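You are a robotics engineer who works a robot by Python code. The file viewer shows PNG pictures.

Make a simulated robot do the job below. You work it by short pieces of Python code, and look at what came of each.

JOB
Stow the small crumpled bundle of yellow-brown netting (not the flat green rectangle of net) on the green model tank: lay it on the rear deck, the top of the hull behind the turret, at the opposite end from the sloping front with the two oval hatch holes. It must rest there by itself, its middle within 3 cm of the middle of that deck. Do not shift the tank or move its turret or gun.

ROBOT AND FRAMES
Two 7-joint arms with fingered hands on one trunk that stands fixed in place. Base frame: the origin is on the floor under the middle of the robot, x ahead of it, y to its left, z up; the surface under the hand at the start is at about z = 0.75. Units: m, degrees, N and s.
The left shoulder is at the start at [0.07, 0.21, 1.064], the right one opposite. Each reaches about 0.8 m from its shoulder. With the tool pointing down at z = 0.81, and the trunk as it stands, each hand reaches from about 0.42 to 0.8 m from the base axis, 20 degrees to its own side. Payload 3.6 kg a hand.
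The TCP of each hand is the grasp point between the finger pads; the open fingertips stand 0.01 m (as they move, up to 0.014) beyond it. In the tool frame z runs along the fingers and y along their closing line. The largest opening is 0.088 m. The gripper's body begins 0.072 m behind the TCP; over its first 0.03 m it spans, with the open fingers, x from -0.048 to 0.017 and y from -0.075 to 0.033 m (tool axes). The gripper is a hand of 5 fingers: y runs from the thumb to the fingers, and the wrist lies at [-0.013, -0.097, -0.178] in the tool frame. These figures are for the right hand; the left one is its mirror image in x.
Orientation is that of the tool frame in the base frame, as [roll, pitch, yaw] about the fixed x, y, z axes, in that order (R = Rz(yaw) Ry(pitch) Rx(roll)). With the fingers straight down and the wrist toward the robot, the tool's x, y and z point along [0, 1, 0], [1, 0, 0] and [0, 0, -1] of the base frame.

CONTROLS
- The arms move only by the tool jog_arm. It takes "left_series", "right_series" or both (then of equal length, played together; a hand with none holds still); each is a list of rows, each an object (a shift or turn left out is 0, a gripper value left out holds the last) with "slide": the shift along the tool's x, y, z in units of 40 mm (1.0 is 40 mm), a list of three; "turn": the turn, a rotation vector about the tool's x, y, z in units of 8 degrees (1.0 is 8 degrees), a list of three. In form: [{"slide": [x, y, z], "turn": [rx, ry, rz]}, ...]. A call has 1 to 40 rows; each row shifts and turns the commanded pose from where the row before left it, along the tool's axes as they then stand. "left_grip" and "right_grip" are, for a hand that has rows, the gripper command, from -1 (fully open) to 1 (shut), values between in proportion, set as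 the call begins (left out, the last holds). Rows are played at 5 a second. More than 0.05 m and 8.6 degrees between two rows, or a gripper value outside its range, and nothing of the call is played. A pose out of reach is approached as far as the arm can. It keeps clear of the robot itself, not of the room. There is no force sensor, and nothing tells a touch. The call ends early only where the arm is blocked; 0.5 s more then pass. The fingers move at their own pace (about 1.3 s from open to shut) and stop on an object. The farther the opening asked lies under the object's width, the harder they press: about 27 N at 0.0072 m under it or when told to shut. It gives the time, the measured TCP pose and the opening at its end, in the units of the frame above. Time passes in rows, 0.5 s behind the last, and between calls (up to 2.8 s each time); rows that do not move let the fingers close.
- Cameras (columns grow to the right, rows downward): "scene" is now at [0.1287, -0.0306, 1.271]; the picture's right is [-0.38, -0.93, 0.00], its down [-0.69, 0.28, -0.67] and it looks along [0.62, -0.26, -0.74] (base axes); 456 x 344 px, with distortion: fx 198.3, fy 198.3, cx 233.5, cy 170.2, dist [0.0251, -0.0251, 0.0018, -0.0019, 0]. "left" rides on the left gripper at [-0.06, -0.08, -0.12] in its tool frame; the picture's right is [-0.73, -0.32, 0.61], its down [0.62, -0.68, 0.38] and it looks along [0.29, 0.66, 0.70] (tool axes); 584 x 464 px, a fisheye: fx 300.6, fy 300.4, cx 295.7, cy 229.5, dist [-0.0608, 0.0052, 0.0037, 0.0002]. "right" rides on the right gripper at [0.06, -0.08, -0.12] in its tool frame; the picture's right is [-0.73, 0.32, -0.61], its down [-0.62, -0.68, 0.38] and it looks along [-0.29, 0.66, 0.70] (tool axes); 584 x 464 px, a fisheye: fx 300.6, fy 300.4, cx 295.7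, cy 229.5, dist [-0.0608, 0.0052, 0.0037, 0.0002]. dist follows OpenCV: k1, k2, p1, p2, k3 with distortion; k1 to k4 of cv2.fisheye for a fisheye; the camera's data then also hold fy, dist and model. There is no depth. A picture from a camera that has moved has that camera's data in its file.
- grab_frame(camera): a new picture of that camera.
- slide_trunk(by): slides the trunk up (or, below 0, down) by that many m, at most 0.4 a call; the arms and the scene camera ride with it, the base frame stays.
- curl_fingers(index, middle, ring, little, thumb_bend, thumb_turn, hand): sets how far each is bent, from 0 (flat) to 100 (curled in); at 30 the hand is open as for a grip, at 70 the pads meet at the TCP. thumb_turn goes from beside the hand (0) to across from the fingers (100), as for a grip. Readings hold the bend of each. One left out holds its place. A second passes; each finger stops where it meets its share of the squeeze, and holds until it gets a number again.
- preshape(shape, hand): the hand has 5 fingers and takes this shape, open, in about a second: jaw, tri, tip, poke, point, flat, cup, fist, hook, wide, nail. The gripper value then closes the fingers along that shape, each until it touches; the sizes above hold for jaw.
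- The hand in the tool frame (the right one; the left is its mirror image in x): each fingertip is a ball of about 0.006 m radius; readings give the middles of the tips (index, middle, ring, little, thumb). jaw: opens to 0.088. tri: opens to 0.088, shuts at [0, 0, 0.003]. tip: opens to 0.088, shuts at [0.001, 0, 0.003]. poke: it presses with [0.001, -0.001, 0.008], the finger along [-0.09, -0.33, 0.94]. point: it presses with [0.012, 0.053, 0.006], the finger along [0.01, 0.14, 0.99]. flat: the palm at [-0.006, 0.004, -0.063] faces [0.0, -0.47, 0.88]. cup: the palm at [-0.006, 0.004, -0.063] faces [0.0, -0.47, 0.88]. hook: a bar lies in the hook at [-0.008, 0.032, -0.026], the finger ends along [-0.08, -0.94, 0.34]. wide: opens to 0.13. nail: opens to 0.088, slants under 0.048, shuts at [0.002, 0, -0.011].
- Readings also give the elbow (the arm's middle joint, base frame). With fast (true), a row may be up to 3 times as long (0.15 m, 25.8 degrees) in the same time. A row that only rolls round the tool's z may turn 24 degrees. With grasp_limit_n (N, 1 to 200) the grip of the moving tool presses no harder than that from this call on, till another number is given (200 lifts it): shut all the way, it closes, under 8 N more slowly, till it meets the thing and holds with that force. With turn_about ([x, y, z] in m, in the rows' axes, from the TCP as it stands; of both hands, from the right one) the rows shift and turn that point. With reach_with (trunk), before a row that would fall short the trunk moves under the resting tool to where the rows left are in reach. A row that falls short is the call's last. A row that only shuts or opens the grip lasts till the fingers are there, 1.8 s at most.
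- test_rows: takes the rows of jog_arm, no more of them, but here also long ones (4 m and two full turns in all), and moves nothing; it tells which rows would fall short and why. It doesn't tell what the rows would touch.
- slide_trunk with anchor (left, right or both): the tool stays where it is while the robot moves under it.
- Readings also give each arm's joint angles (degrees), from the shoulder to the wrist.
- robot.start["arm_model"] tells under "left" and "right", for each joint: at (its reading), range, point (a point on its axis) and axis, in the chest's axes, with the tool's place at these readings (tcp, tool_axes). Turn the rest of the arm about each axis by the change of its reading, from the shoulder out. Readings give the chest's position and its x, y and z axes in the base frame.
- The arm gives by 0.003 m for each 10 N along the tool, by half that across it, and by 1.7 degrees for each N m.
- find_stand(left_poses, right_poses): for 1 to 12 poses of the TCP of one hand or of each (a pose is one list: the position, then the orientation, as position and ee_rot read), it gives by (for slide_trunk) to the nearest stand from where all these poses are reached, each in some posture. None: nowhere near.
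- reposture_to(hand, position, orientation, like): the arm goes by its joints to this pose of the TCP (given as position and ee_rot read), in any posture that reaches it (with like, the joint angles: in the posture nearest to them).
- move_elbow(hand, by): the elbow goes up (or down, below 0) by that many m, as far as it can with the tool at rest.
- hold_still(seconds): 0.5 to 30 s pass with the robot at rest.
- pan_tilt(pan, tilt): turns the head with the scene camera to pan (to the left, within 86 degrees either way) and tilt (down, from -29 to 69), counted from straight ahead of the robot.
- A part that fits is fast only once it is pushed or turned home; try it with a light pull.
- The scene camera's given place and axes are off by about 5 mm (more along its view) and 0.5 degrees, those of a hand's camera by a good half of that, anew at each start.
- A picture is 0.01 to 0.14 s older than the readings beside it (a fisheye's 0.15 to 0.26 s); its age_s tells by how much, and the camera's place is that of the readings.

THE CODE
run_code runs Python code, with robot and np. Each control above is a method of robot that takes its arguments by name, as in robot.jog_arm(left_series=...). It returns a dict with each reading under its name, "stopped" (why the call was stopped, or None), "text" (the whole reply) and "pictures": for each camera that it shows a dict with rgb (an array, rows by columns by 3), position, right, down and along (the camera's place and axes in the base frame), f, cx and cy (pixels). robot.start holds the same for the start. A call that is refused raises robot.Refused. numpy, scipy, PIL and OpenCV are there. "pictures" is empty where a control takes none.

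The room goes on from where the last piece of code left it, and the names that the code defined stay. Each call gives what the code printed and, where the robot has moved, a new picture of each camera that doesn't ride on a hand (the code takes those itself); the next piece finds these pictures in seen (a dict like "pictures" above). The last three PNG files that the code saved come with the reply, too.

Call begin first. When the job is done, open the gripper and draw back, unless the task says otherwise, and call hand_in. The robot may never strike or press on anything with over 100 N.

Request:
begin()

```text
The code runs in /workdir/runs/start0.
t: 0.0
left_position: [0.5274, 0.249, 0.9684]
left_ee_rot: [-180.0, 0.0, 90.0]
left_width: 0.0879
left_shape: jaw
left_bend: [30.0, 30.0, 30.0, 30.0, 30.0, 97.0]
left_fingertips: [[-0.0051, 0.0492, 0.0025], [0.0092, 0.0503, 0.0031], [0.0238, 0.05, 0.001], [0.0361, 0.0476, -0.0158], [-0.0003, -0.0504, 0.0005]]
left_joint angles: [-33.4, 130.1, 34.2, 114.9, 84.3, -48.1, 61.0]
left_elbow: [0.2081, 0.436, 1.2253]
right_position: [0.5481, -0.1496, 0.9618]
right_ee_rot: [180.0, 0.0, 90.0]
right_width: 0.0874
right_shape: jaw
right_bend: [30.0, 30.0, 30.0, 30.0, 30.0, 97.0]
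right_fingertips: [[0.0056, 0.0487, 0.0027], [-0.0093, 0.0499, 0.0032], [-0.0227, 0.0497, -0.0002], [-0.0362, 0.0485, -0.0162], [0.0003, -0.0494, 0.0009]]
right_joint angles: [106.1, 46.2, -95.7, 110.5, -111.5, 76.1, -112.2]
right_elbow: [0.2964, -0.412, 1.1251]
trunk travel left (down, up): [-0.6, 0.34]
chest position: [0.0037, -0.0003, 1.0642]
chest axes: [[1.0, -0.0002, -0.0028], [0.0002, 1.0, -0.0002], [0.0028, 0.0002, 1.0]]
head pan, tilt: [-22.3, 47.8]
at 0 s; pictures: scene
```

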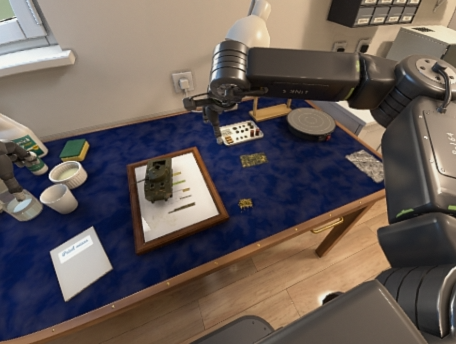

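```python
import numpy as np, cv2
from PIL import Image
print(robot.start.keys())
print(robot.start['text'])
def save(p,name,scale=2,crop=None):
    im=p['rgb']
    if crop: 
        x0,y0,x1,y1=crop; im=im[y0:y1,x0:x1]
    im=cv2.resize(im,None,fx=scale,fy=scale,interpolation=cv2.INTER_CUBIC)
    Image.fromarray(im).save(name)
P={}
for c in ['scene','left','right']:
    r=robot.grab_frame(camera=c)
    P[c]=r['pictures'][c]
    print({k:v for k,v in P[c].items() if k!='rgb'})
save(P['scene'],'s.png',3);save(P['left'],'l.png',2);save(P['right'],'r.png',2)
print(robot.start['arm_model'])
```

```text
dict_keys(['stopped', 'text', 't', 'left_position', 'left_ee_rot', 'left_width', 'left_shape', 'left_bend', 'left_fingertips', 'left_joint angles', 'left_elbow', 'right_position', 'right_ee_rot', 'right_width', 'right_shape', 'right_bend', 'right_fingertips', 'right_joint angles', 'right_elbow', 'trunk travel left (down, up)', 'chest position', 'chest axes', 'head pan, tilt', 'pictures', 'arm_model'])
t: 0.0
left_position: [0.5274, 0.249, 0.9684]
left_ee_rot: [-180.0, 0.0, 90.0]
left_width: 0.0879
left_shape: jaw
left_bend: [30.0, 30.0, 30.0, 30.0, 30.0, 97.0]
left_fingertips: [[-0.0051, 0.0492, 0.0025], [0.0092, 0.0503, 0.0031], [0.0238, 0.05, 0.001], [0.0361, 0.0476, -0.0158], [-0.0003, -0.0504, 0.0005]]
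left_joint angles: [-33.4, 130.1, 34.2, 114.9, 84.3, -48.1, 61.0]
left_elbow: [0.2081, 0.436, 1.2253]
right_position: [0.5481, -0.1496, 0.9618]
right_ee_rot: [180.0, 0.0, 90.0]
right_width: 0.0874
right_shape: jaw
right_bend: [30.0, 30.0, 30.0, 30.0, 30.0, 97.0]
right_fingertips: [[0.0056, 0.0487, 0.0027], [-0.0093, 0.0499, 0.0032], [-0.0227, 0.0497, -0.0002], [-0.0362, 0.0485, -0.0162], [0.0003, -0.0494, 0.0009]]
right_joint angles: [106.1, 46.2, -95.7, 110.5, -111.5, 76.1, -112.2]
right_elbow: [0.2964, -0.412, 1.1251]
trunk travel left (down, up): [-0.6, 0.34]
chest position: [0.0037, -0.0003, 1.0642]
chest axes: [[1.0, -0.0002, -0.0028], [0.0002, 1.0, -0.0002], [0.0028, 0.0002, 1.0]]
head pan, tilt: [-22.3, 47.8]
{'position': array([ 0.1287, -0.0306,  1.271 ]), 'right': array([-0.3797, -0.9251,  0.0013]), 'down': array([-0.6873,  0.2812, -0.6697]), 'along': array([ 0.6192, -0.2552, -0.7426]), 'f': 198.3, 'cx': 233.5, 'cy': 170.2, 'fy': 198.3, 'dist': array([ 0.0251, -0.0251,  0.0018, -0.0019,  0.    ]), 'model': 'radial', 'age_s': 0.048}
{'position': array([0.4496, 0.1879, 1.0877]), 'right': array([-0.324 , -0.725 , -0.6077]), 'down': array([-0.6812,  0.6246, -0.3819]), 'along': array([ 0.6566,  0.2902, -0.6963]), 'f': 300.6, 'cx': 295.7, 'cy': 229.5, 'fy': 300.4, 'dist': array([-0.0608,  0.0052,  0.0037,  0.0002]), 'model': 'fisheye', 'age_s': 0.202}
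{'position': array([ 0.4685, -0.0902,  1.0813]), 'right': array([ 0.3215, -0.7263,  0.6077]), 'down': array([-0.6825, -0.6225, -0.383 ]), 'along': array([ 0.6564, -0.2916, -0.6958]), 'f': 300.6, 'cx': 295.7, 'cy': 229.5, 'fy': 300.4, 'dist': array([-0.0608,  0.0052,  0.0037,  0.0002]), 'model': 'fisheye', 'age_s': 0.21}
{'left': {'at': [-33.44, 130.1, 34.2, 114.95, 84.26, -48.12, 61.02], 'range': [[-66.0, 170.0], [-23.0, 147.0], [-147.0, 147.0], [2.0, 144.0], [-164.0, 164.0], [-81.0, 81.0], [-172.0, 172.0]], 'point': [[0.0671, 0.1421, 0.0004], [0.0671, 0.21, 0.0004], [0.0996, 0.2804, 0.05], [0.2025, 0.4341, 0.1629], [0.2877, 0.3892, 0.1468], [0.4246, 0.2603, 0.0848], [0.458, 0.2603, 0.041]], 'axis': [[0.0, -1.0, -0.0002], [0.836, 0.0001, -0.5488], [-0.3535, -0.7647, -0.5387], [0.1227, 0.533, -0.8372], [-0.6917, 0.6508, 0.313], [-0.6959, -0.4847, -0.53], [-0.6056, -0.0007, 0.7958]], 'slides': [False, False, False, False, False, False, False], 'tcp': [0.5224, 0.2478, -0.0926], 'tool_axes': [[-0.0005, 1.0, 0.0004], [1.0, 0.0005, 0.0048], [0.0048, 0.0004, -1.0]]}, 'right': {'at': [106.1, 46.21, -95.7, 110.5, -111.5, 76.09, -112.22], 'range': [[-66.0, 170.0], [-23.0, 147.0], [-147.0, 147.0], [2.0, 144.0], [-164.0, 164.0], [-81.0, 81.0], [-172.0, 172.0]], 'point': [[0.0671, -0.1426, 0.0003], [0.0671, -0.2105, 0.0003], [0.1282, -0.277, 0.0181], [0.2918, -0.4119, 0.0627], [0.3581, -0.3409, 0.072], [0.4451, -0.1631, 0.0782], [0.4784, -0.1632, 0.0345]], 'axis': [[0.0, -1.0, -0.0002], [0.2799, 0.0002, -0.96], [0.6644, -0.7219, 0.1936], [-0.2097, 0.0686, 0.9754], [0.4392, 0.8978, 0.0313], [-0.736, 0.3796, -0.5606], [0.6057, -0.0008, -0.7957]], 'slides': [False, False, False, False, False, False, False], 'tcp': [0.5429, -0.1507, -0.0991], 'tool_axes': [[0.0017, 1.0, 0.0002], [1.0, -0.0017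, 0.0049], [0.0049, 0.0002, -1.0]]}}
at 0 s; pictures: s.png, l.png, r.png
```

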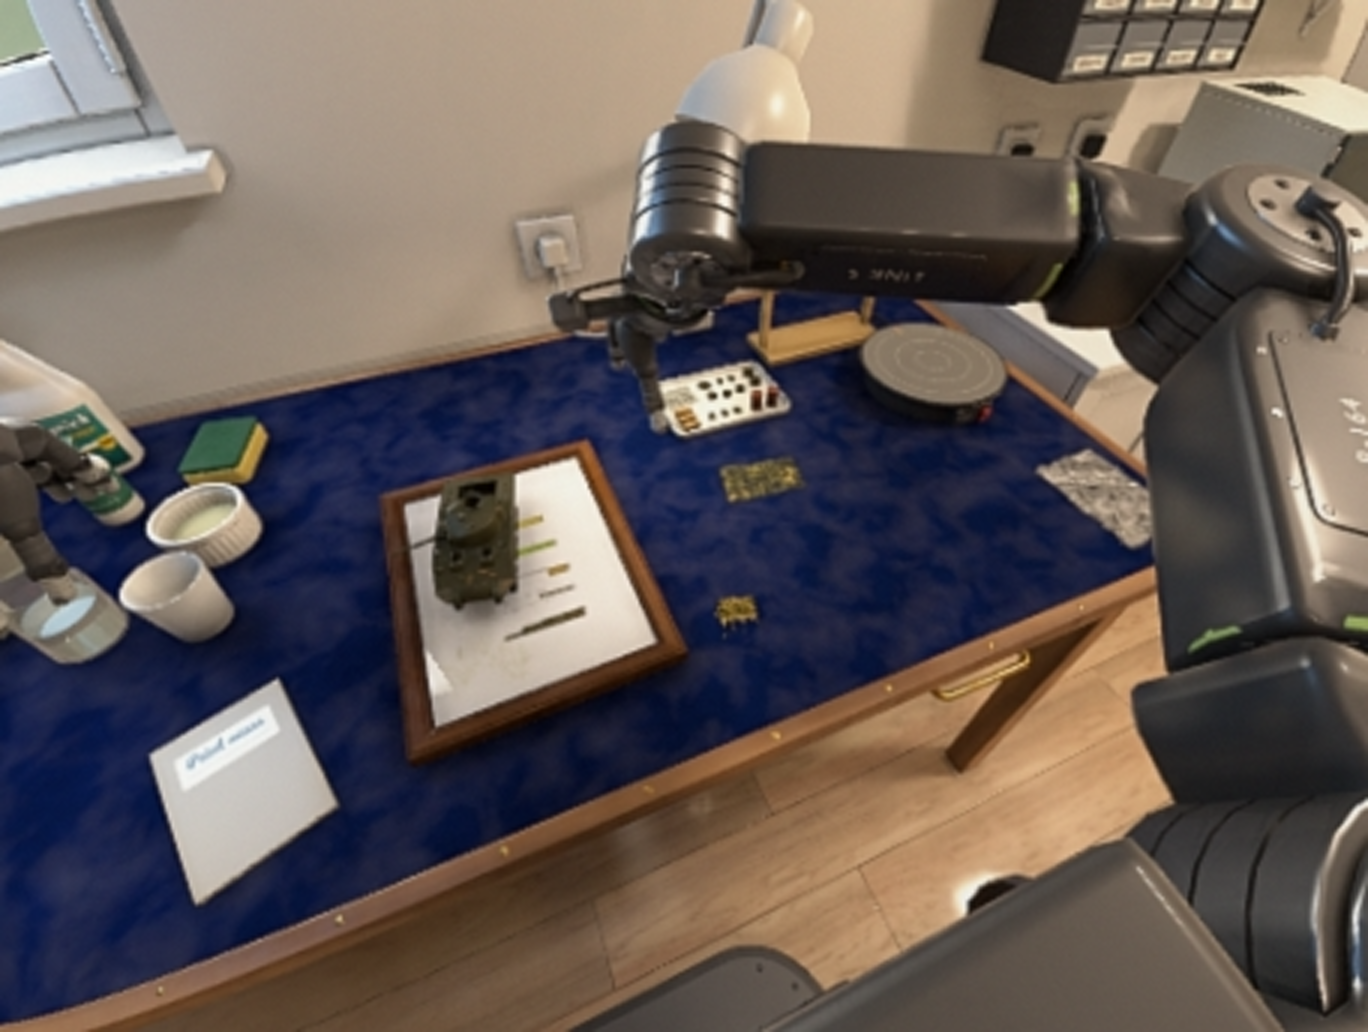

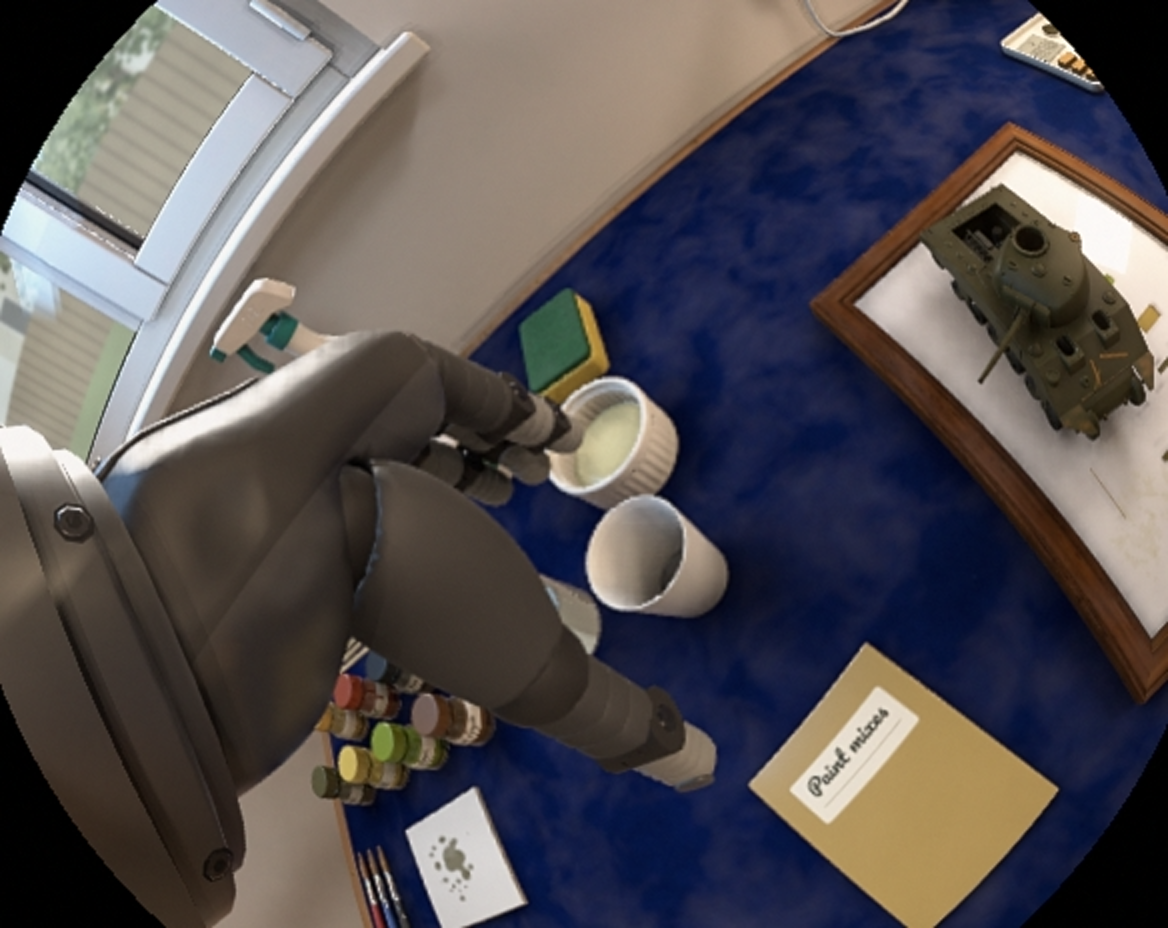

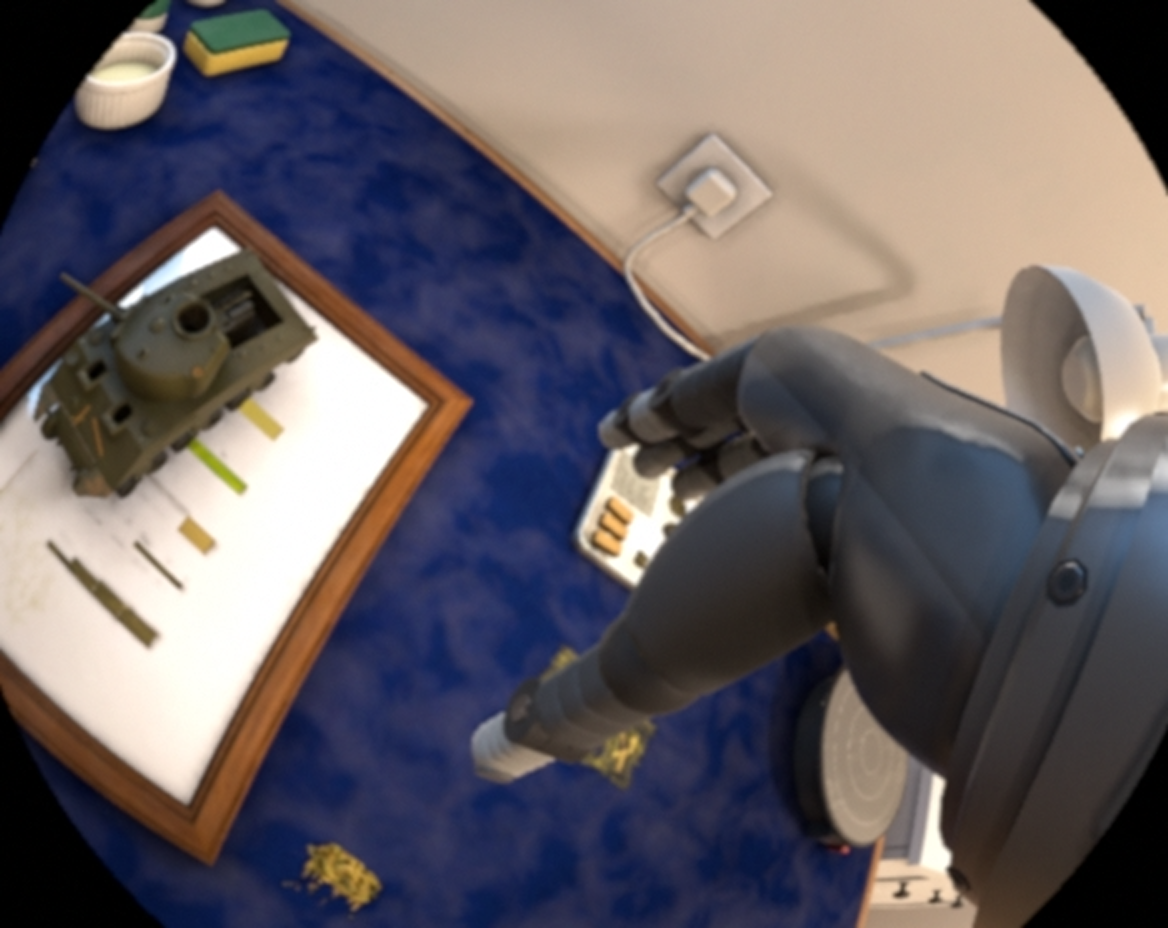

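```python
from scipy.spatial.transform import Rotation as Rot
def ray(p,u,v):
    K=np.array([[p['f'],0,p['cx']],[0,p.get('fy',p['f']),p['cy']],[0,0,1.]])
    pt=np.array([[[u,v]]],float)
    if p['model']=='fisheye':
        xd=(u-p['cx'])/p['f']; yd=(v-p['cy'])/p['fy']; rd=np.hypot(xd,yd); th=rd; k=p['dist']
        for _ in range(30):
            f=th*(1+k[0]*th**2+k[1]*th**4+k[2]*th**6+k[3]*th**8)-rd
            df=1+3*k[0]*th**2+5*k[1]*th**4+7*k[2]*th**6+9*k[3]*th**8
            th-=f/df
        s=np.sin(th)/max(rd,1e-9); c=np.array([xd*s,yd*s,np.cos(th)])
    else:
        x,y=cv2.undistortPoints(pt,K,np.array(p['dist']))[0,0]; c=np.array([x,y,1.])
    d=c[0]*np.array(p['right'])+c[1]*np.array(p['down'])+c[2]*np.array(p['along'])
    return np.array(p['position']),d/np.linalg.norm(d)
def proj(p,X):
    X=np.atleast_2d(X)-np.array(p['position'])
    c=np.stack([X@p['right'],X@p['down'],X@p['along']],1)
    if p['model']=='fisheye':
        r=np.hypot(c[:,0],c[:,1]); th=np.arctan2(r,c[:,2]); k=p['dist']
        td=th*(1+k[0]*th**2+k[1]*th**4+k[2]*th**6+k[3]*th**8)
        return np.stack([p['cx']+p['f']*td*c[:,0]/np.maximum(r,1e-12),p['cy']+p['fy']*td*c[:,1]/np.maximum(r,1e-12)],1)
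    K=np.array([[p['f'],0,p['cx']],[0,p.get('fy',p['f']),p['cy']],[0,0,1.]])
    return cv2.projectPoints(c,np.zeros(3),np.zeros(3),K,np.array(p['dist']))[0][:,0]
def onz(p,u,v,z):
    o,d=ray(p,u,v); return o+d*(z-o[2])/d[2]
def tri(obs):
    A=np.zeros((3,3));b=np.zeros(3);rs=[]
    for p,u,v in obs:
        o,d=ray(p,u,v); M=np.eye(3)-np.outer(d,d); A+=M;b+=M@o;rs.append((o,M))
    X=np.linalg.solve(A,b)
    return X,[round(float(np.linalg.norm(M@(X-o))),4) for o,M in rs]
def ortho(p,x0,x1,y0,y1,z,res=0.0005):
    # picture up = +x, picture left = +y
    xs=np.arange(x1,x0,-res); ys=np.arange(y1,y0,-res)
    XX,YY=np.meshgrid(xs,ys,indexing='ij')
    uv=proj(p,np.stack([XX.ravel(),YY.ravel(),np.full(XX.size,z)],1)).reshape(*XX.shape,2).astype(np.float32)
    return cv2.remap(p['rgb'],uv[...,0],uv[...,1],cv2.INTER_CUBIC)
np.set_printoptions(precision=4,suppress=True)
s,l,r=P['scene'],P['left'],P['right']
def S(u,v,k): return ((u+.5)/k-.5,(v+.5)/k-.5)
print('bundle',tri([(s,*S(737,608,3)),(r,*S(342,875,2))]))
print('frame corner far-left',tri([(s,*S(381,495,3)),(r,*S(219,190,2)),(l,*S(810,303,2))]))
print('frame corner far-right',tri([(s,*S(587,440,3)),(r,*S(473,402,2)),(l,*S(1009,123,2))]))
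print('frame near right',tri([(s,*S(688,652,3)),(r,*S(212,865,2))]))
print('cupola',tri([(r,*S(193,318,2)),(l,*S(1031,240,2))]))
print('gun tip',tri([(r,*S(63,276,2)),(l,*S(981,381,2))]))
print('rear corner',tri([(r,*S(250,250,2)),(l,*S(921,234,2))]))
print('rear corner2',tri([(r,*S(316,330,2)),(l,*S(1002,185,2))]))
save(l,'l.png',6,(440,70,584,230)); save(r,'r.png',6,(10,110,180,260))
```

```text
bundle (array([ 0.4263, -0.1964,  0.7506]), [0.0036, 0.0036])
frame corner far-left (array([0.7201, 0.1262, 0.7713]), [0.0083, 0.0032, 0.0055])
frame corner far-right (array([ 0.7237, -0.1203,  0.7724]), [0.0091, 0.0049, 0.0043])
frame near right (array([ 0.3941, -0.1299,  0.7584]), [0.0035, 0.0035])
cupola (array([0.5977, 0.0196, 0.8419]), [0.0003, 0.0003])
gun tip (array([0.5669, 0.1   , 0.831 ]), [0.0001, 0.0001])
rear corner (array([0.6723, 0.0451, 0.8127]), [0.0002, 0.0002])
rear corner2 (array([ 0.657 , -0.0237,  0.8162]), [0.0012, 0.0012])
at 0 s; pictures: l.png, r.png
```

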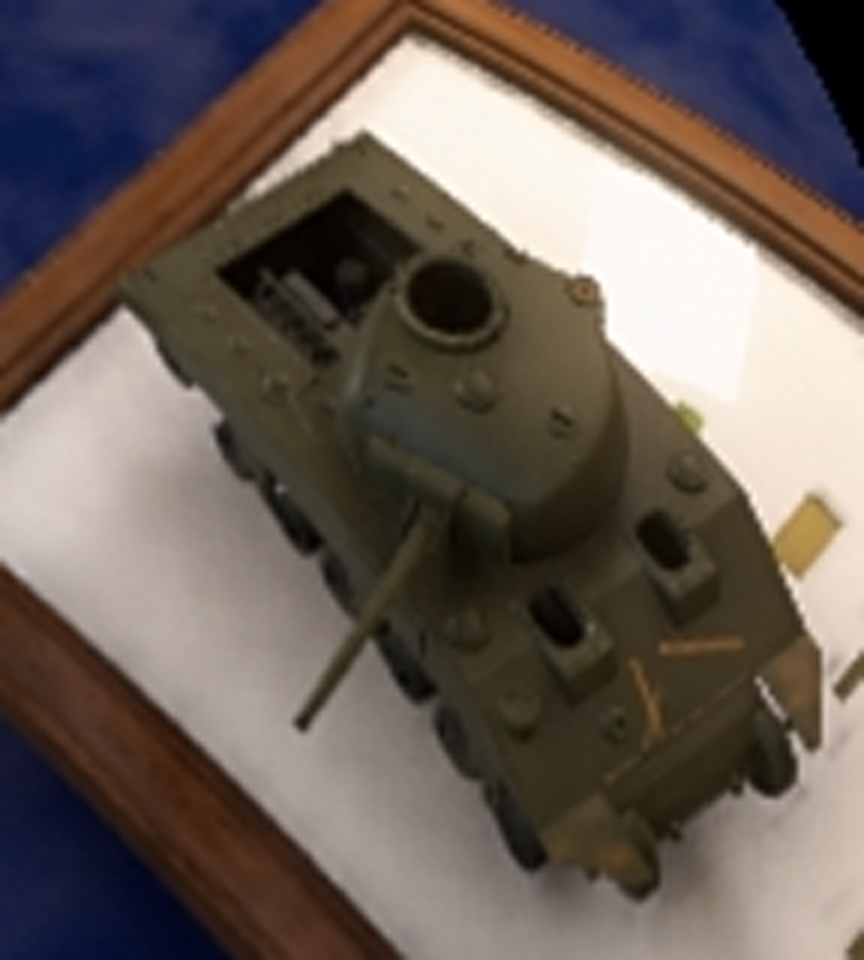

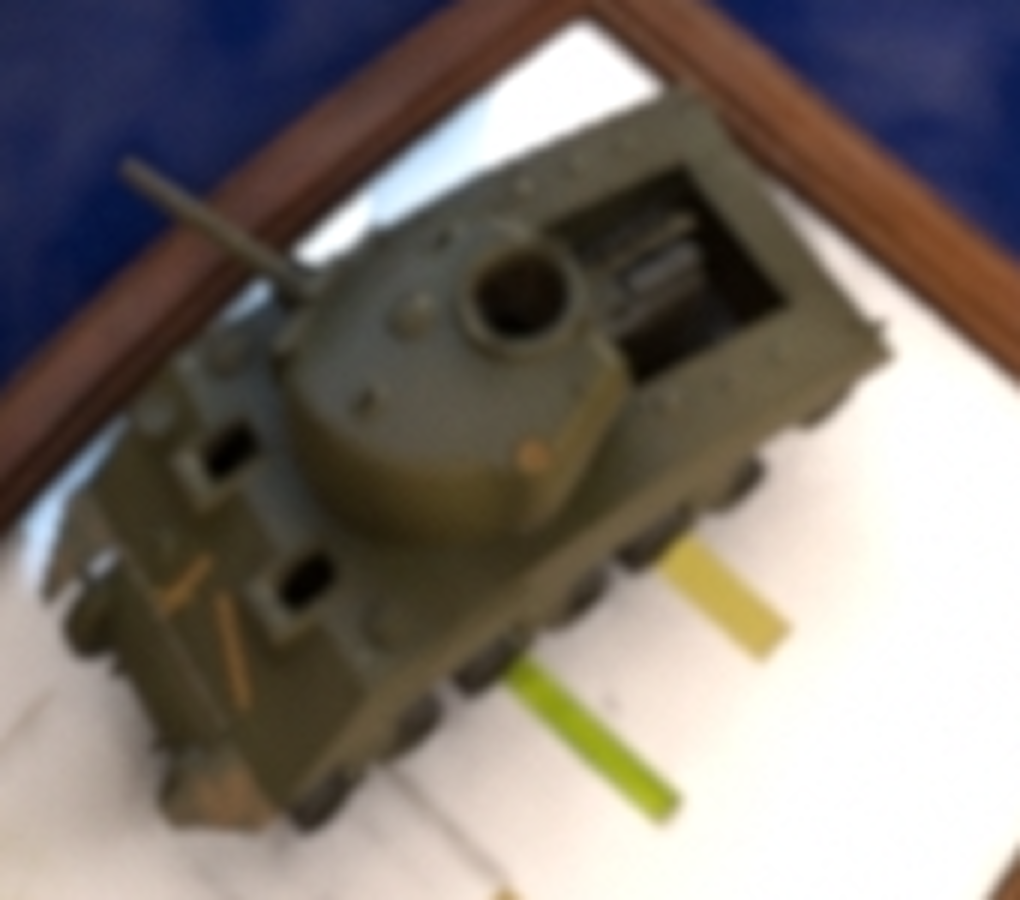

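```python
def L6(u,v): a,b=S(u,v,6); return (l,a+440,b+70)
def R6(u,v): a,b=S(u,v,6); return (r,a+10,b+110)
for n,a,b in [('bay rear left',(217,273),(688,166)),('bay rear right',(349,189),(789,302)),('deck rear left',(120,290),(692,88)),('deck rear right',(365,131),(885,340)),('cupola',(452,297),(520,293)),('orange',(584,292),(533,456)),('hatch L',(556,615),(229,452)),('hatch R',(663,540),(306,582)),('vent',(476,388),(412,315)),('cap L',(275,385),(525,183))]:
    print(n,tri([L6(*a),R6(*b)]))
for n,a in [('bay front right',R6(636,388)),('bay front left',L6(318,372))]:
    print(n,onz(*a,0.82))
a=ortho(l,0.48,0.72,-0.08,0.12,0.818,0.0003);b=ortho(r,0.48,0.72,-0.08,0.12,0.818,0.0003)
Image.fromarray(np.hstack([a,b])).save('o.png')
a=ortho(r,0.38,0.48,-0.25,-0.15,0.755,0.0002);b=ortho(s,0.38,0.48,-0.25,-0.15,0.755,0.0002)
Image.fromarray(np.hstack([a,b])).save('o2.png')
```

```text
bay rear left (array([0.657 , 0.0306, 0.8148]), [0.0, 0.0])
bay rear right (array([ 0.6478, -0.0062,  0.8176]), [0.0, 0.0])
deck rear left (array([0.6736, 0.0462, 0.8111]), [0.0003, 0.0003])
deck rear right (array([ 0.6566, -0.0242,  0.8161]), [0.0001, 0.0001])
cupola (array([0.5978, 0.0197, 0.8426]), [0.0001, 0.0001])
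orange (array([ 0.5808, -0.0022,  0.8398]), [0.0001, 0.0001])
hatch L (array([0.5519, 0.0464, 0.8203]), [0.0005, 0.0005])
hatch R (array([0.5464, 0.0186, 0.8204]), [0.0003, 0.0003])
vent (array([0.5833, 0.0314, 0.8398]), [0.0001, 0.0001])
cap L (array([0.6257, 0.0472, 0.8201]), [0.0008, 0.0008])
bay front right [0.6124 0.0008 0.82  ]
bay front left [0.6204 0.0388 0.82  ]
at 0 s; pictures: o.png, o2.png
```

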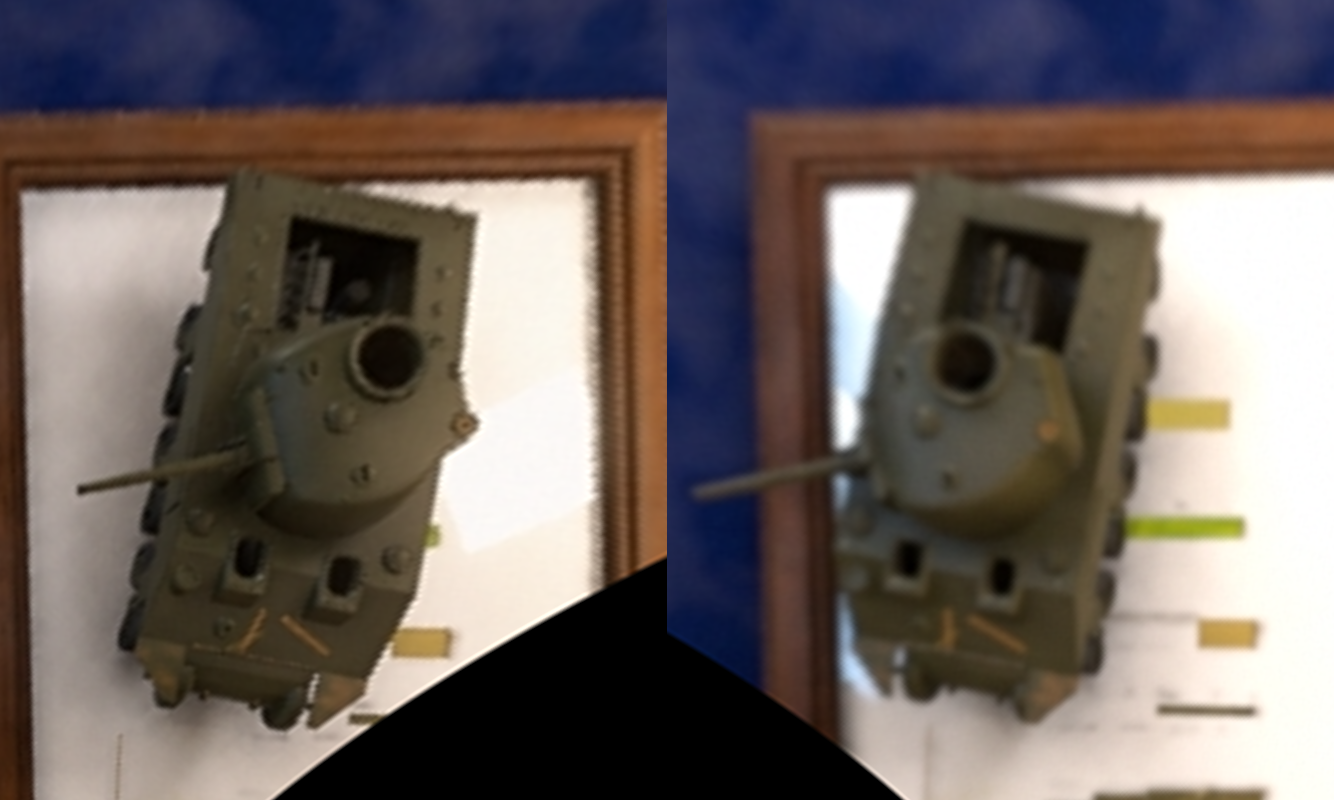

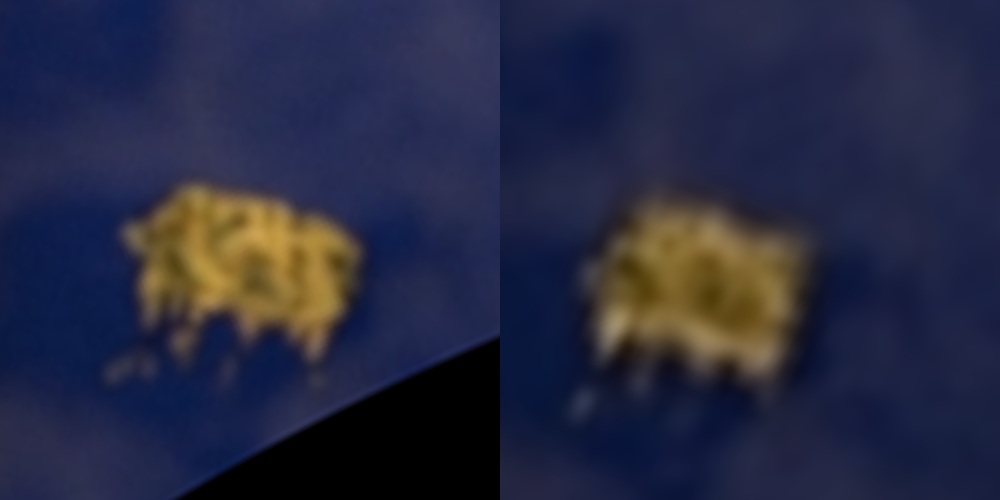

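```python
ST=dict(robot.start)
def upd(res):
    for k,v in res.items():
        if k not in('pictures',): ST[k]=v
    if res.get('stopped'): print('STOPPED',res['stopped'])
    return res
def pose(h): return np.array(ST[h+'_position']),Rot.from_euler('xyz',ST[h+'_ee_rot'],degrees=True)
def rows_to(p0,R0,p1,R1,step=0.02,ang=5):
    dR=(R0.inv()*R1).as_rotvec()
    n=int(max(1,np.ceil(np.linalg.norm(p1-p0)/step),np.ceil(np.degrees(np.linalg.norm(dR))/ang)))
    rows=[];R=R0
    for i in range(n):
        rows.append({'slide':(R.inv().apply((p1-p0)/n)/0.04).tolist(),'turn':(np.degrees(dR/n)/8).tolist()})
        R=R*Rot.from_rotvec(dR/n)
    return rows
def E(r,p,y): return Rot.from_euler('xyz',[r,p,y],degrees=True)
def goto(h,p1,R1=None,step=0.02,ang=5,test=False,**kw):
    p0,R0=pose(h)
    if R1 is None: R1=R0
    rows=rows_to(p0,R0,np.array(p1,float),R1,step,ang)
    if test:
        return robot.test_rows(**{h+'_series':rows})['text']
    while rows:
        res=upd(robot.jog_arm(**{h+'_series':rows[:40]},**kw)); rows=rows[40:]
        if res.get('stopped'): break
    print(h,ST[h+'_position'],ST[h+'_ee_rot'],'w',ST[h+'_width'],'j',ST[h+'_joint angles'],'elbow',ST[h+'_elbow'])
    return res
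def grab(c):
    return robot.grab_frame(camera=c)['pictures'][c]
D=E(180,0,90)
print(goto('right',[0.44,-0.20,0.87],D,test=True))
print(goto('right',[0.426,-0.196,0.76],D,test=True))
print(robot.find_stand(right_poses=[[0.426,-0.196,0.76,180,0,80],[0.64,0.01,0.83,180,0,80]])['text'])
```

```text
every row is in reach
right fingertips at the last pose, as now bent (base frame): [[0.488, -0.196, 0.869], [0.489, -0.21, 0.868], [0.489, -0.224, 0.871], [0.487, -0.237, 0.887], [0.389, -0.201, 0.869]]
every row is in reach
right fingertips at the last pose, as now bent (base frame): [[0.474, -0.192, 0.759], [0.475, -0.206, 0.758], [0.475, -0.22, 0.761], [0.473, -0.233, 0.777], [0.375, -0.197, 0.76]]
by: 0.0
at 0 s; pictures: scene
```

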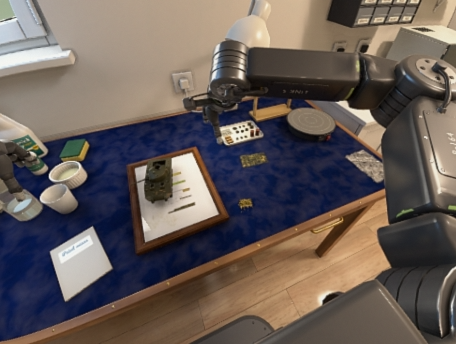

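```python
goto('right',[0.44,-0.215,0.88],D)
robot.hold_still(seconds=0.5)
r1=grab('right'); save(r1,'r.png',2)
goto('right',[0.426,-0.215,0.82],D)
robot.hold_still(seconds=0.5)
r2=grab('right'); save(r2,'r2.png',2)
a=ortho(r1,0.38,0.48,-0.25,-0.15,0.755,0.0002);b=ortho(r2,0.38,0.48,-0.25,-0.15,0.755,0.0002)
Image.fromarray(np.hstack([a,b])).save('o2.png')
```

```text
right [0.4398, -0.2162, 0.8834] [-179.9, 0.0, 90.0] w 0.0874 j [108.1, 68.3, -110.6, 137.7, -124.5, 71.1, -103.3] elbow [0.2052, -0.4849, 1.0972]
right [0.4258, -0.2159, 0.8162] [-179.9, 0.0, 90.0] w 0.0876 j [97.9, 68.1, -115.1, 138.7, -139.6, 67.8, -96.4] elbow [0.2097, -0.4849, 1.0736]
at 5 s; pictures: scene, r.png, r2.png, o2.png
```

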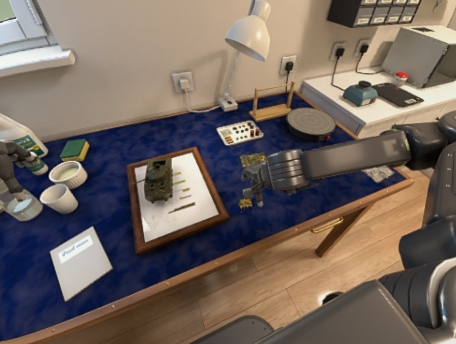

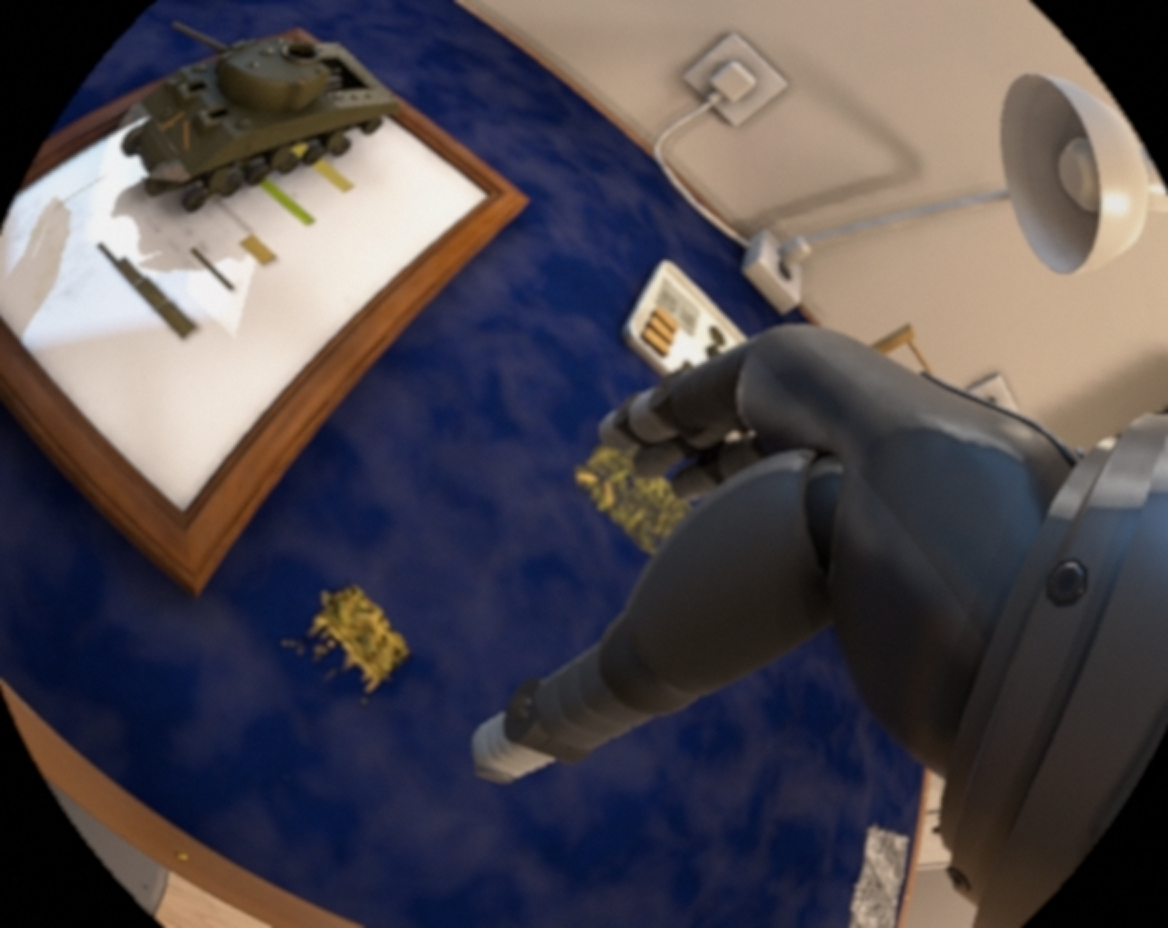

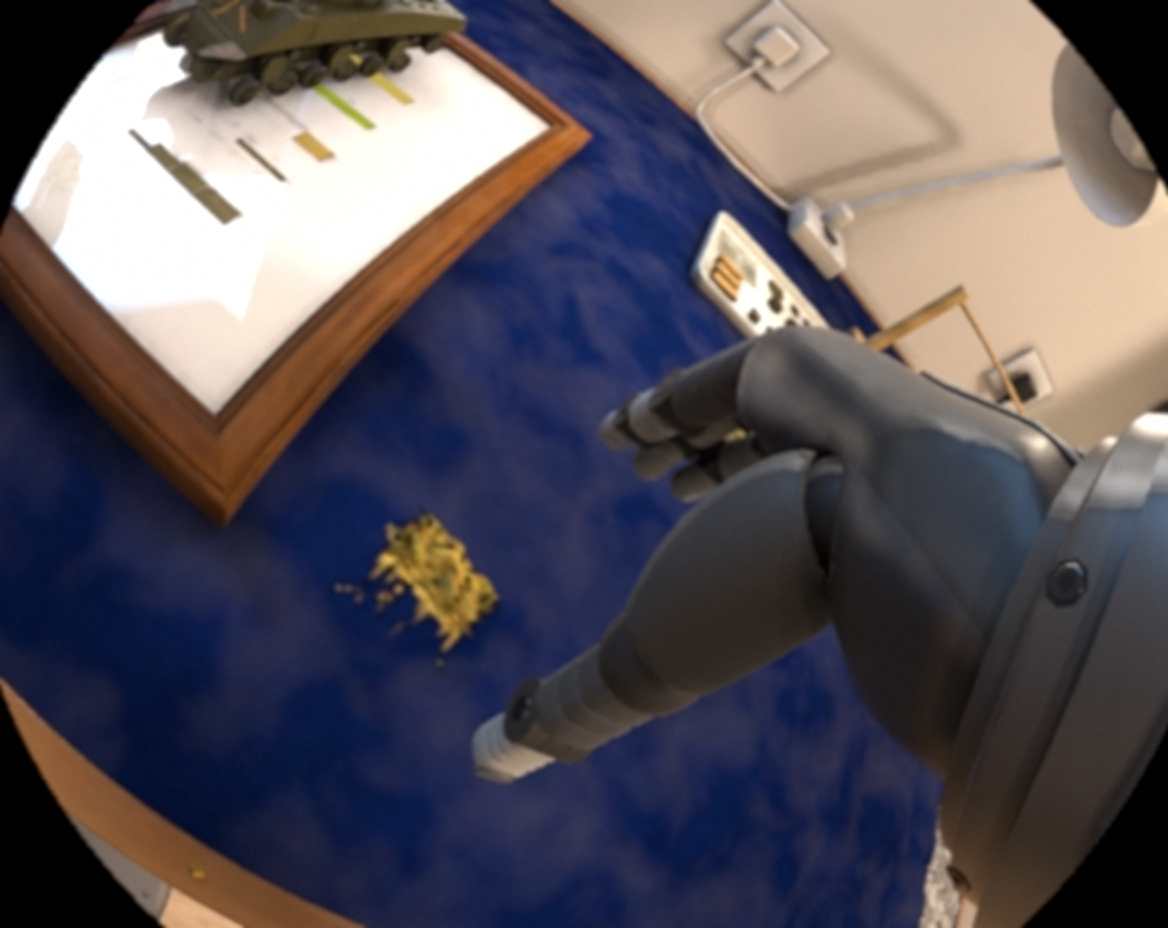

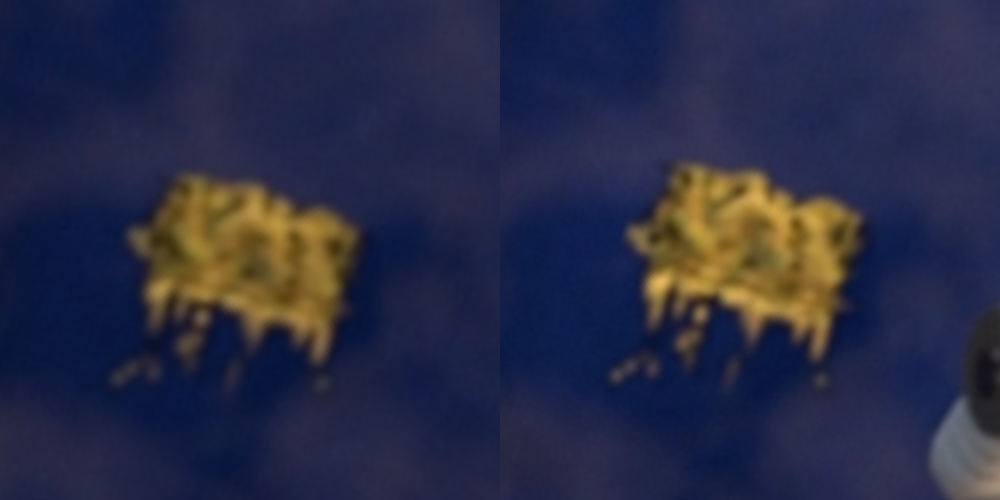

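```python
def settle(t=0.6):
    upd(robot.hold_still(seconds=t))
def show(h='right'): print(h,ST[h+'_position'],ST[h+'_ee_rot'],'w',ST[h+'_width'],'j',ST[h+'_joint angles'],'chest',ST['chest position'])
settle();show()
V=[r1,r2]
for p,R in [([0.46,-0.29,0.82],D),([0.52,-0.21,0.84],D)]:
    print(goto('right',p,R,test=True))
goto('right',[0.445,-0.28,0.81],D);settle();show();V.append(grab('right'))
goto('right',[0.48,-0.23,0.83],D);settle();show();V.append(grab('right'))
def cropat(p,X,h=45,k=6):
    u,v=proj(p,X)[0]; u=int(round(u));v=int(round(v))
    im=cv2.copyMakeBorder(p['rgb'],h,h,h,h,cv2.BORDER_CONSTANT)[v:v+2*h,u:u+2*h]
    return cv2.resize(im,None,fx=k,fy=k,interpolation=cv2.INTER_CUBIC),(u-h,v-h)
B=np.array([0.43,-0.2,0.757])
cs=[cropat(p,B,50,6) for p in V]; print([c[1] for c in cs])
Image.fromarray(np.vstack([np.hstack([cs[0][0],cs[1][0]]),np.hstack([cs[2][0],cs[3][0]])])).save('c.png')
```

```text
right [0.4258, -0.2156, 0.8167] [-179.9, 0.0, 90.0] w 0.0876 j [97.9, 68.1, -115.0, 138.7, -139.5, 67.9, -96.4] chest [0.0032, -0.0006, 1.0644]
every row is in reach
right fingertips at the last pose, as now bent (base frame): [[0.508, -0.284, 0.819], [0.509, -0.298, 0.818], [0.509, -0.312, 0.821], [0.507, -0.325, 0.837], [0.409, -0.289, 0.82]]
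every row is in reach
right fingertips at the last pose, as now bent (base frame): [[0.568, -0.204, 0.839], [0.569, -0.218, 0.838], [0.569, -0.232, 0.841], [0.567, -0.245, 0.857], [0.469, -0.209, 0.84]]
right [0.4444, -0.2795, 0.8088] [179.8, 0.1, 90.0] w 0.0876 j [98.0, 78.1, -115.4, 131.9, -136.6, 57.8, -110.6] elbow [0.161, -0.5055, 1.0624]
right [0.4442, -0.2794, 0.8092] [179.8, 0.1, 89.9] w 0.0876 j [98.0, 78.1, -115.3, 131.9, -136.6, 58.0, -110.6] chest [0.0018, 0.0005, 1.0635]
right [0.4811, -0.2298, 0.8322] [179.8, 0.1, 89.9] w 0.0876 j [98.5, 65.2, -111.9, 127.2, -133.0, 62.7, -104.5] elbow [0.2228, -0.4759, 1.0826]
right [0.4814, -0.2291, 0.8314] [179.8, 0.1, 90.0] w 0.0876 j [98.4, 65.2, -111.9, 127.2, -133.1, 62.6, -104.5] chest [0.0018, -0.0006, 1.0687]
[(133, 265), (171, 237), (80, 194), (107, 294)]
at 10 s; pictures: scene, c.png
```

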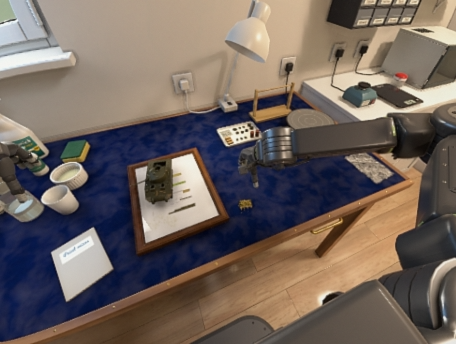

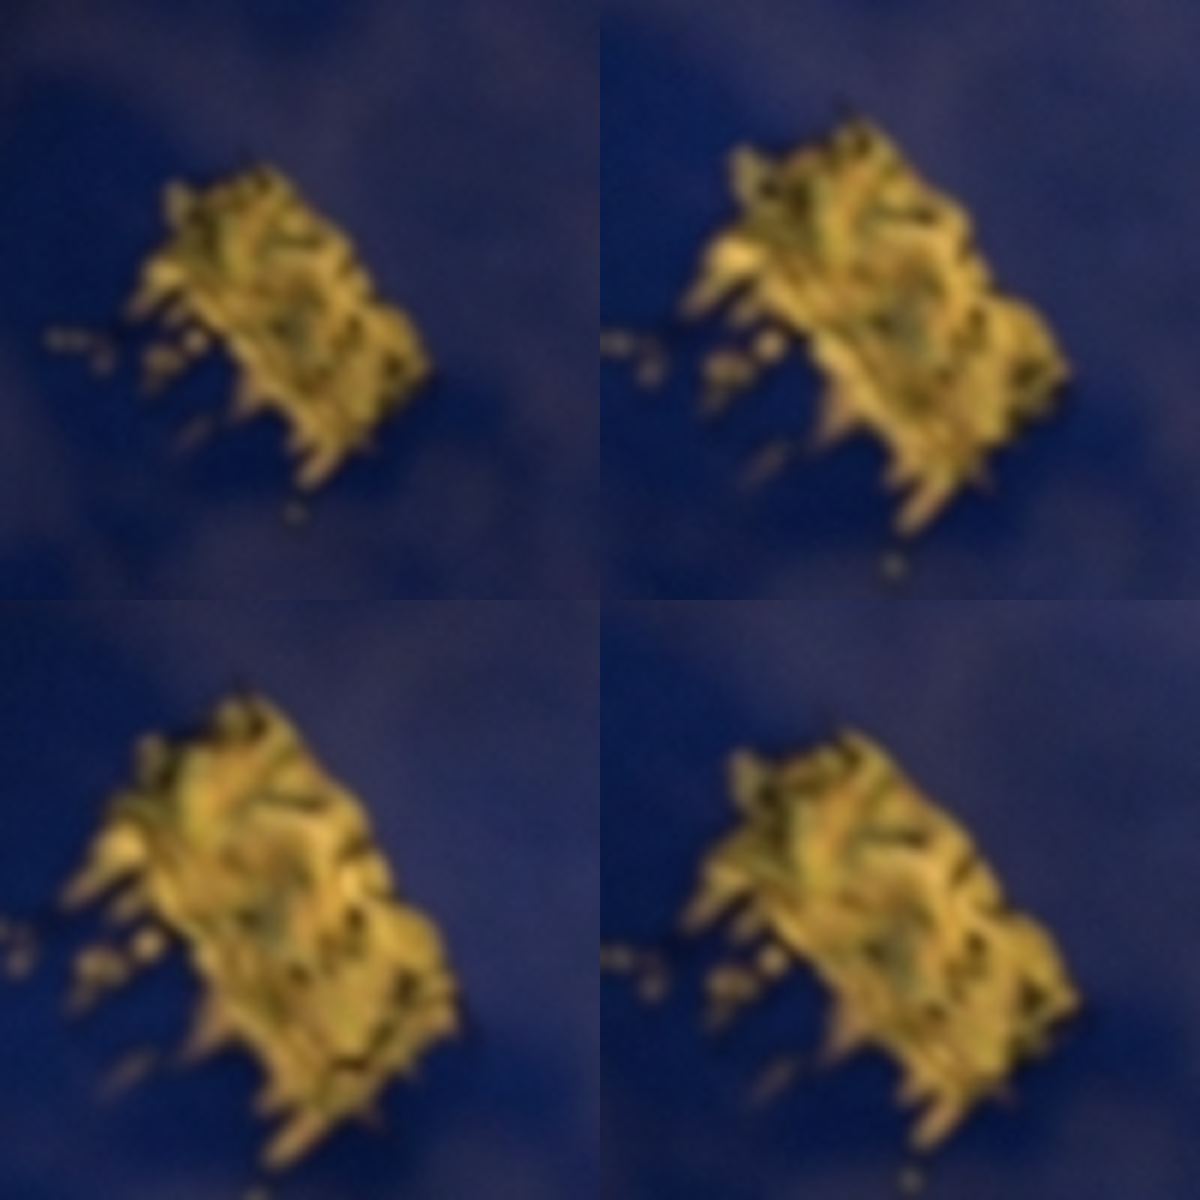

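```python
def C(i,u,v):
    u-=600*(i%2); v-=600*(i//2); a,b=S(u,v,6); return (V[i],a+cs[i][1][0],b+cs[i][1][1])
F={'dot':[(196,341),(769,346),(147,944),(772,962)],
'fringe tip':[(295,513),(893,567),(256,1196),(910,1180)],
'spike':[(308,486),(905,530),(272,1163),(922,1146)],
'dark left':[(260,182),(856,143),(254,720),(838,755)],
'dark right':[(398,366),(1025,375),(404,990),(1032,997)],
'dark mid':[(288,328),(885,325),(250,922),(880,950)],
'bar end':[(312,243),(926,216),(318,803),(918,838)],
'ear':[(177,190),(742,158),(150,745),(742,762)],
'right tip':[(431,372),(1068,372),(459,1022),(1080,997)]}
for n,o in F.items(): print(n,tri([C(i,*uv) for i,uv in enumerate(o)]))
# plane sweep
def sweep(views,x0,x1,y0,y1,zs,res=0.0004,win=9):
    cost=[]
    for z in zs:
        ims=[ortho(p,x0,x1,y0,y1,z,res).astype(np.float32)[...,:2].mean(2) for p in views]
        ims=[(i-cv2.GaussianBlur(i,(0,0),8)) for i in ims]
        ims=[i/np.sqrt(cv2.GaussianBlur(i*i,(0,0),win/2)+4) for i in ims]
        cost.append(cv2.GaussianBlur(np.var(ims,0),(0,0),win/2))
    cost=np.array(cost); return np.array(zs)[cost.argmin(0)],cost.min(0)
import matplotlib; matplotlib.use('Agg'); import matplotlib.pyplot as plt
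Z,cst=sweep(V+[r],0.39,0.46,-0.24,-0.16,np.arange(0.74,0.78,0.0005))
fig,ax=plt.subplots(1,2,figsize=(14,6)); m=ax[0].imshow(Z,extent=[-0.16,-0.24,0.39,0.46],cmap='turbo');plt.colorbar(m)
ax[1].imshow(ortho(V[3],0.39,0.46,-0.24,-0.16,0.758,0.0002),extent=[-0.16,-0.24,0.39,0.46]);plt.savefig('z.png');plt.close()
```

```text
dot (array([ 0.4154, -0.1901,  0.7583]), [0.0004, 0.0008, 0.0006, 0.001])
fringe tip (array([ 0.4026, -0.2136,  0.7587]), [0.0001, 0.0006, 0.0003, 0.0009])
spike (array([ 0.4068, -0.2131,  0.7587]), [0.0004, 0.0009, 0.0008, 0.0009])
dark left (array([ 0.4379, -0.1851,  0.7659]), [0.0006, 0.0005, 0.0005, 0.0005])
dark right (array([ 0.4272, -0.2143,  0.7664]), [0.0006, 0.0007, 0.0012, 0.0008])
dark mid (array([ 0.4225, -0.1984,  0.7659]), [0.0009, 0.0008, 0.0013, 0.0008])
bar end (array([ 0.4353, -0.1958,  0.7669]), [0.0003, 0.0008, 0.0004, 0.0009])
ear (array([ 0.432 , -0.1768,  0.7574]), [0.0006, 0.0008, 0.0009, 0.001])
right tip (array([ 0.4307, -0.2199,  0.7631]), [0.0002, 0.0019, 0.0021, 0.0007])
Traceback (most recent call last):
  File "code7", line 23, in <module>
    import matplotlib; matplotlib.use('Agg'); import matplotlib.pyplot as plt
    ^^^^^^^^^^^^^^^^^
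ModuleNotFoundError: No module named 'matplotlib'
at 10 s; pictures: none, as the robot has not moved
```

```python
def sweep(views,x0,x1,y0,y1,zs,res=0.0004,win=9):
    cost=[]
    for z in zs:
        ims=[ortho(p,x0,x1,y0,y1,z,res).astype(np.float32)[...,:2].mean(2) for p in views]
        ims=[(i-cv2.GaussianBlur(i,(0,0),8)) for i in ims]
        ims=[i/np.sqrt(cv2.GaussianBlur(i*i,(0,0),win/2)+4) for i in ims]
        cost.append(cv2.GaussianBlur(np.var(ims,0),(0,0),win/2))
    cost=np.array(cost); return np.array(zs)[cost.argmin(0)],cost.min(0)
def grid(im,x0,x1,y0,y1,res,st=0.01):
    im=im.copy()
    for x in np.arange(np.ceil(x0/st)*st,x1,st):
        v=int((x1-x)/res); cv2.line(im,(0,v),(14,v),(255,255,255),1); cv2.putText(im,'%.2f'%x,(16,v+4),0,0.4,(255,255,255),1)
    for y in np.arange(np.ceil(y0/st)*st,y1,st):
        u=int((y1-y)/res); cv2.line(im,(u,0),(u,14),(255,255,255),1); cv2.putText(im,'%.2f'%y,(u-18,26),0,0.4,(255,255,255),1)
        for x in np.arange(np.ceil(x0/st)*st,x1,st):
            cv2.circle(im,(u,int((x1-x)/res)),1,(255,255,255),-1)
    return im
bx=(0.38,0.47,-0.245,-0.155)
Z,cst=sweep(V+[r],*bx,np.arange(0.745,0.775,0.0005))
zi=cv2.applyColorMap(((Z-0.745)/0.03*255).astype(np.uint8),cv2.COLORMAP_TURBO)[...,::-1]
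o=ortho(V[3],*bx,0.762,0.00015)
zi=cv2.resize(zi,o.shape[1::-1],interpolation=cv2.INTER_NEAREST)
Image.fromarray(np.hstack([grid(o,*bx,0.00015),grid(zi,*bx,0.00015)])).save('z.png')
print(np.round((Z[::10,::10]-0.75)*1000).astype(int))
```

```text
[[-1  7  4  5  5  5  3  2  0  4  3  4  2  1  2  8  3  1  4  1  1 -4 -5]
 [ 4  5  5  7  2  1  3  4  3  3  3  3  0  1  2  2  2  3  5  2  4  1 -5]
 [-5  3  3  7  7  4  2  2  3  3  3  1  2  2  3  2  1  3  3  4  8 11  6]
 [ 1  1  1  1  2  3  4  4  6  3  5  5  5  2  2  2  3  4  4  4  2 17  8]
 [ 4  4  2  2  4  3  5  4  8  7  7  3  3  3  7  2  3  4  4  7  2  2  5]
 [ 2  5  1  2  3  7  7  7  9  9  8  8  8  9  5  5  4  3  3  2  6  3  4]
 [ 1  4  3  3  4  8  9 10 12 11 11 12 11  7  5  6  7  7  3  2  1  2  9]
 [ 4  4  6  4  4  5 11 12 12 12 12 14 20 10  9 11 10  9  7  4  5  2  3]
 [ 3  1  1  3  1  3  3 20 12 11 13 14 25 12 20 15 13 10  6  1  6  4  4]
 [ 3  3  4  4  3 25 22 20 13 13 14 16 13 12 11 25 18 13  4  2  5  3 11]
 [ 8  3  5  5  6  5  9 16 16 15 14 17 15 15 13 14 25 16  7  4  3  4  6]
 [ 4  4  4  3  4  5  2 18 19 18 18 16 16 14 15 13 10  9  6  4  4  6  9]
 [ 6  3  5  5  4  3  4  4 11 10 12 12 16 16 16  3  8  7  7  5  4 -1 11]
 [-4 -4  5  7  5  3  4  4 11 10  7  6  4  8 15  4  8  6  6 12  6  2  3]
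 [ 2  2 10  8  4  3  3  3  3  4  4  5  5  7  6  6  7  3  4  5  7  0 -5]
 [ 3  9  4  4  2  3  5  4  4  4  3  4  6  4 -5  6  7  3  4 11  8  4 -5]
 [ 3  6  6  2 25  3  5  5  4  4  3  5  7  4  3  6  5  2 13 12  9 21 25]
 [ 6  5  2  5  5  4  4  4  3  4  4  5  3  3  4  5  3 -5 13 10  6 10 23]
 [ 7  6  5  4  6  5  4  8  2  2  4  4  2  5  2  1 22 18 12  7  2 -5 22]
 [10  7  5  3  5  5  5  5  3  4  5  3  4  0 -5 25 24 17 10  1 -5 24 21]
 [ 8 12  8  5  3  6  6  5  5  3 13 12 10 25 14 11 11  9  4 -1 -5 -5  6]
 [ 8 10 13  3  3  4  6  6  3 14 12  9 12 17 14  8  8  7 -1 -5 -5 16  7]
 [ 7  8  3  3 11  7  5  6  4 15 11  7  8  8  8  3  7  7  7  1 -4 11  5]]
at 10 s; pictures: z.png
```

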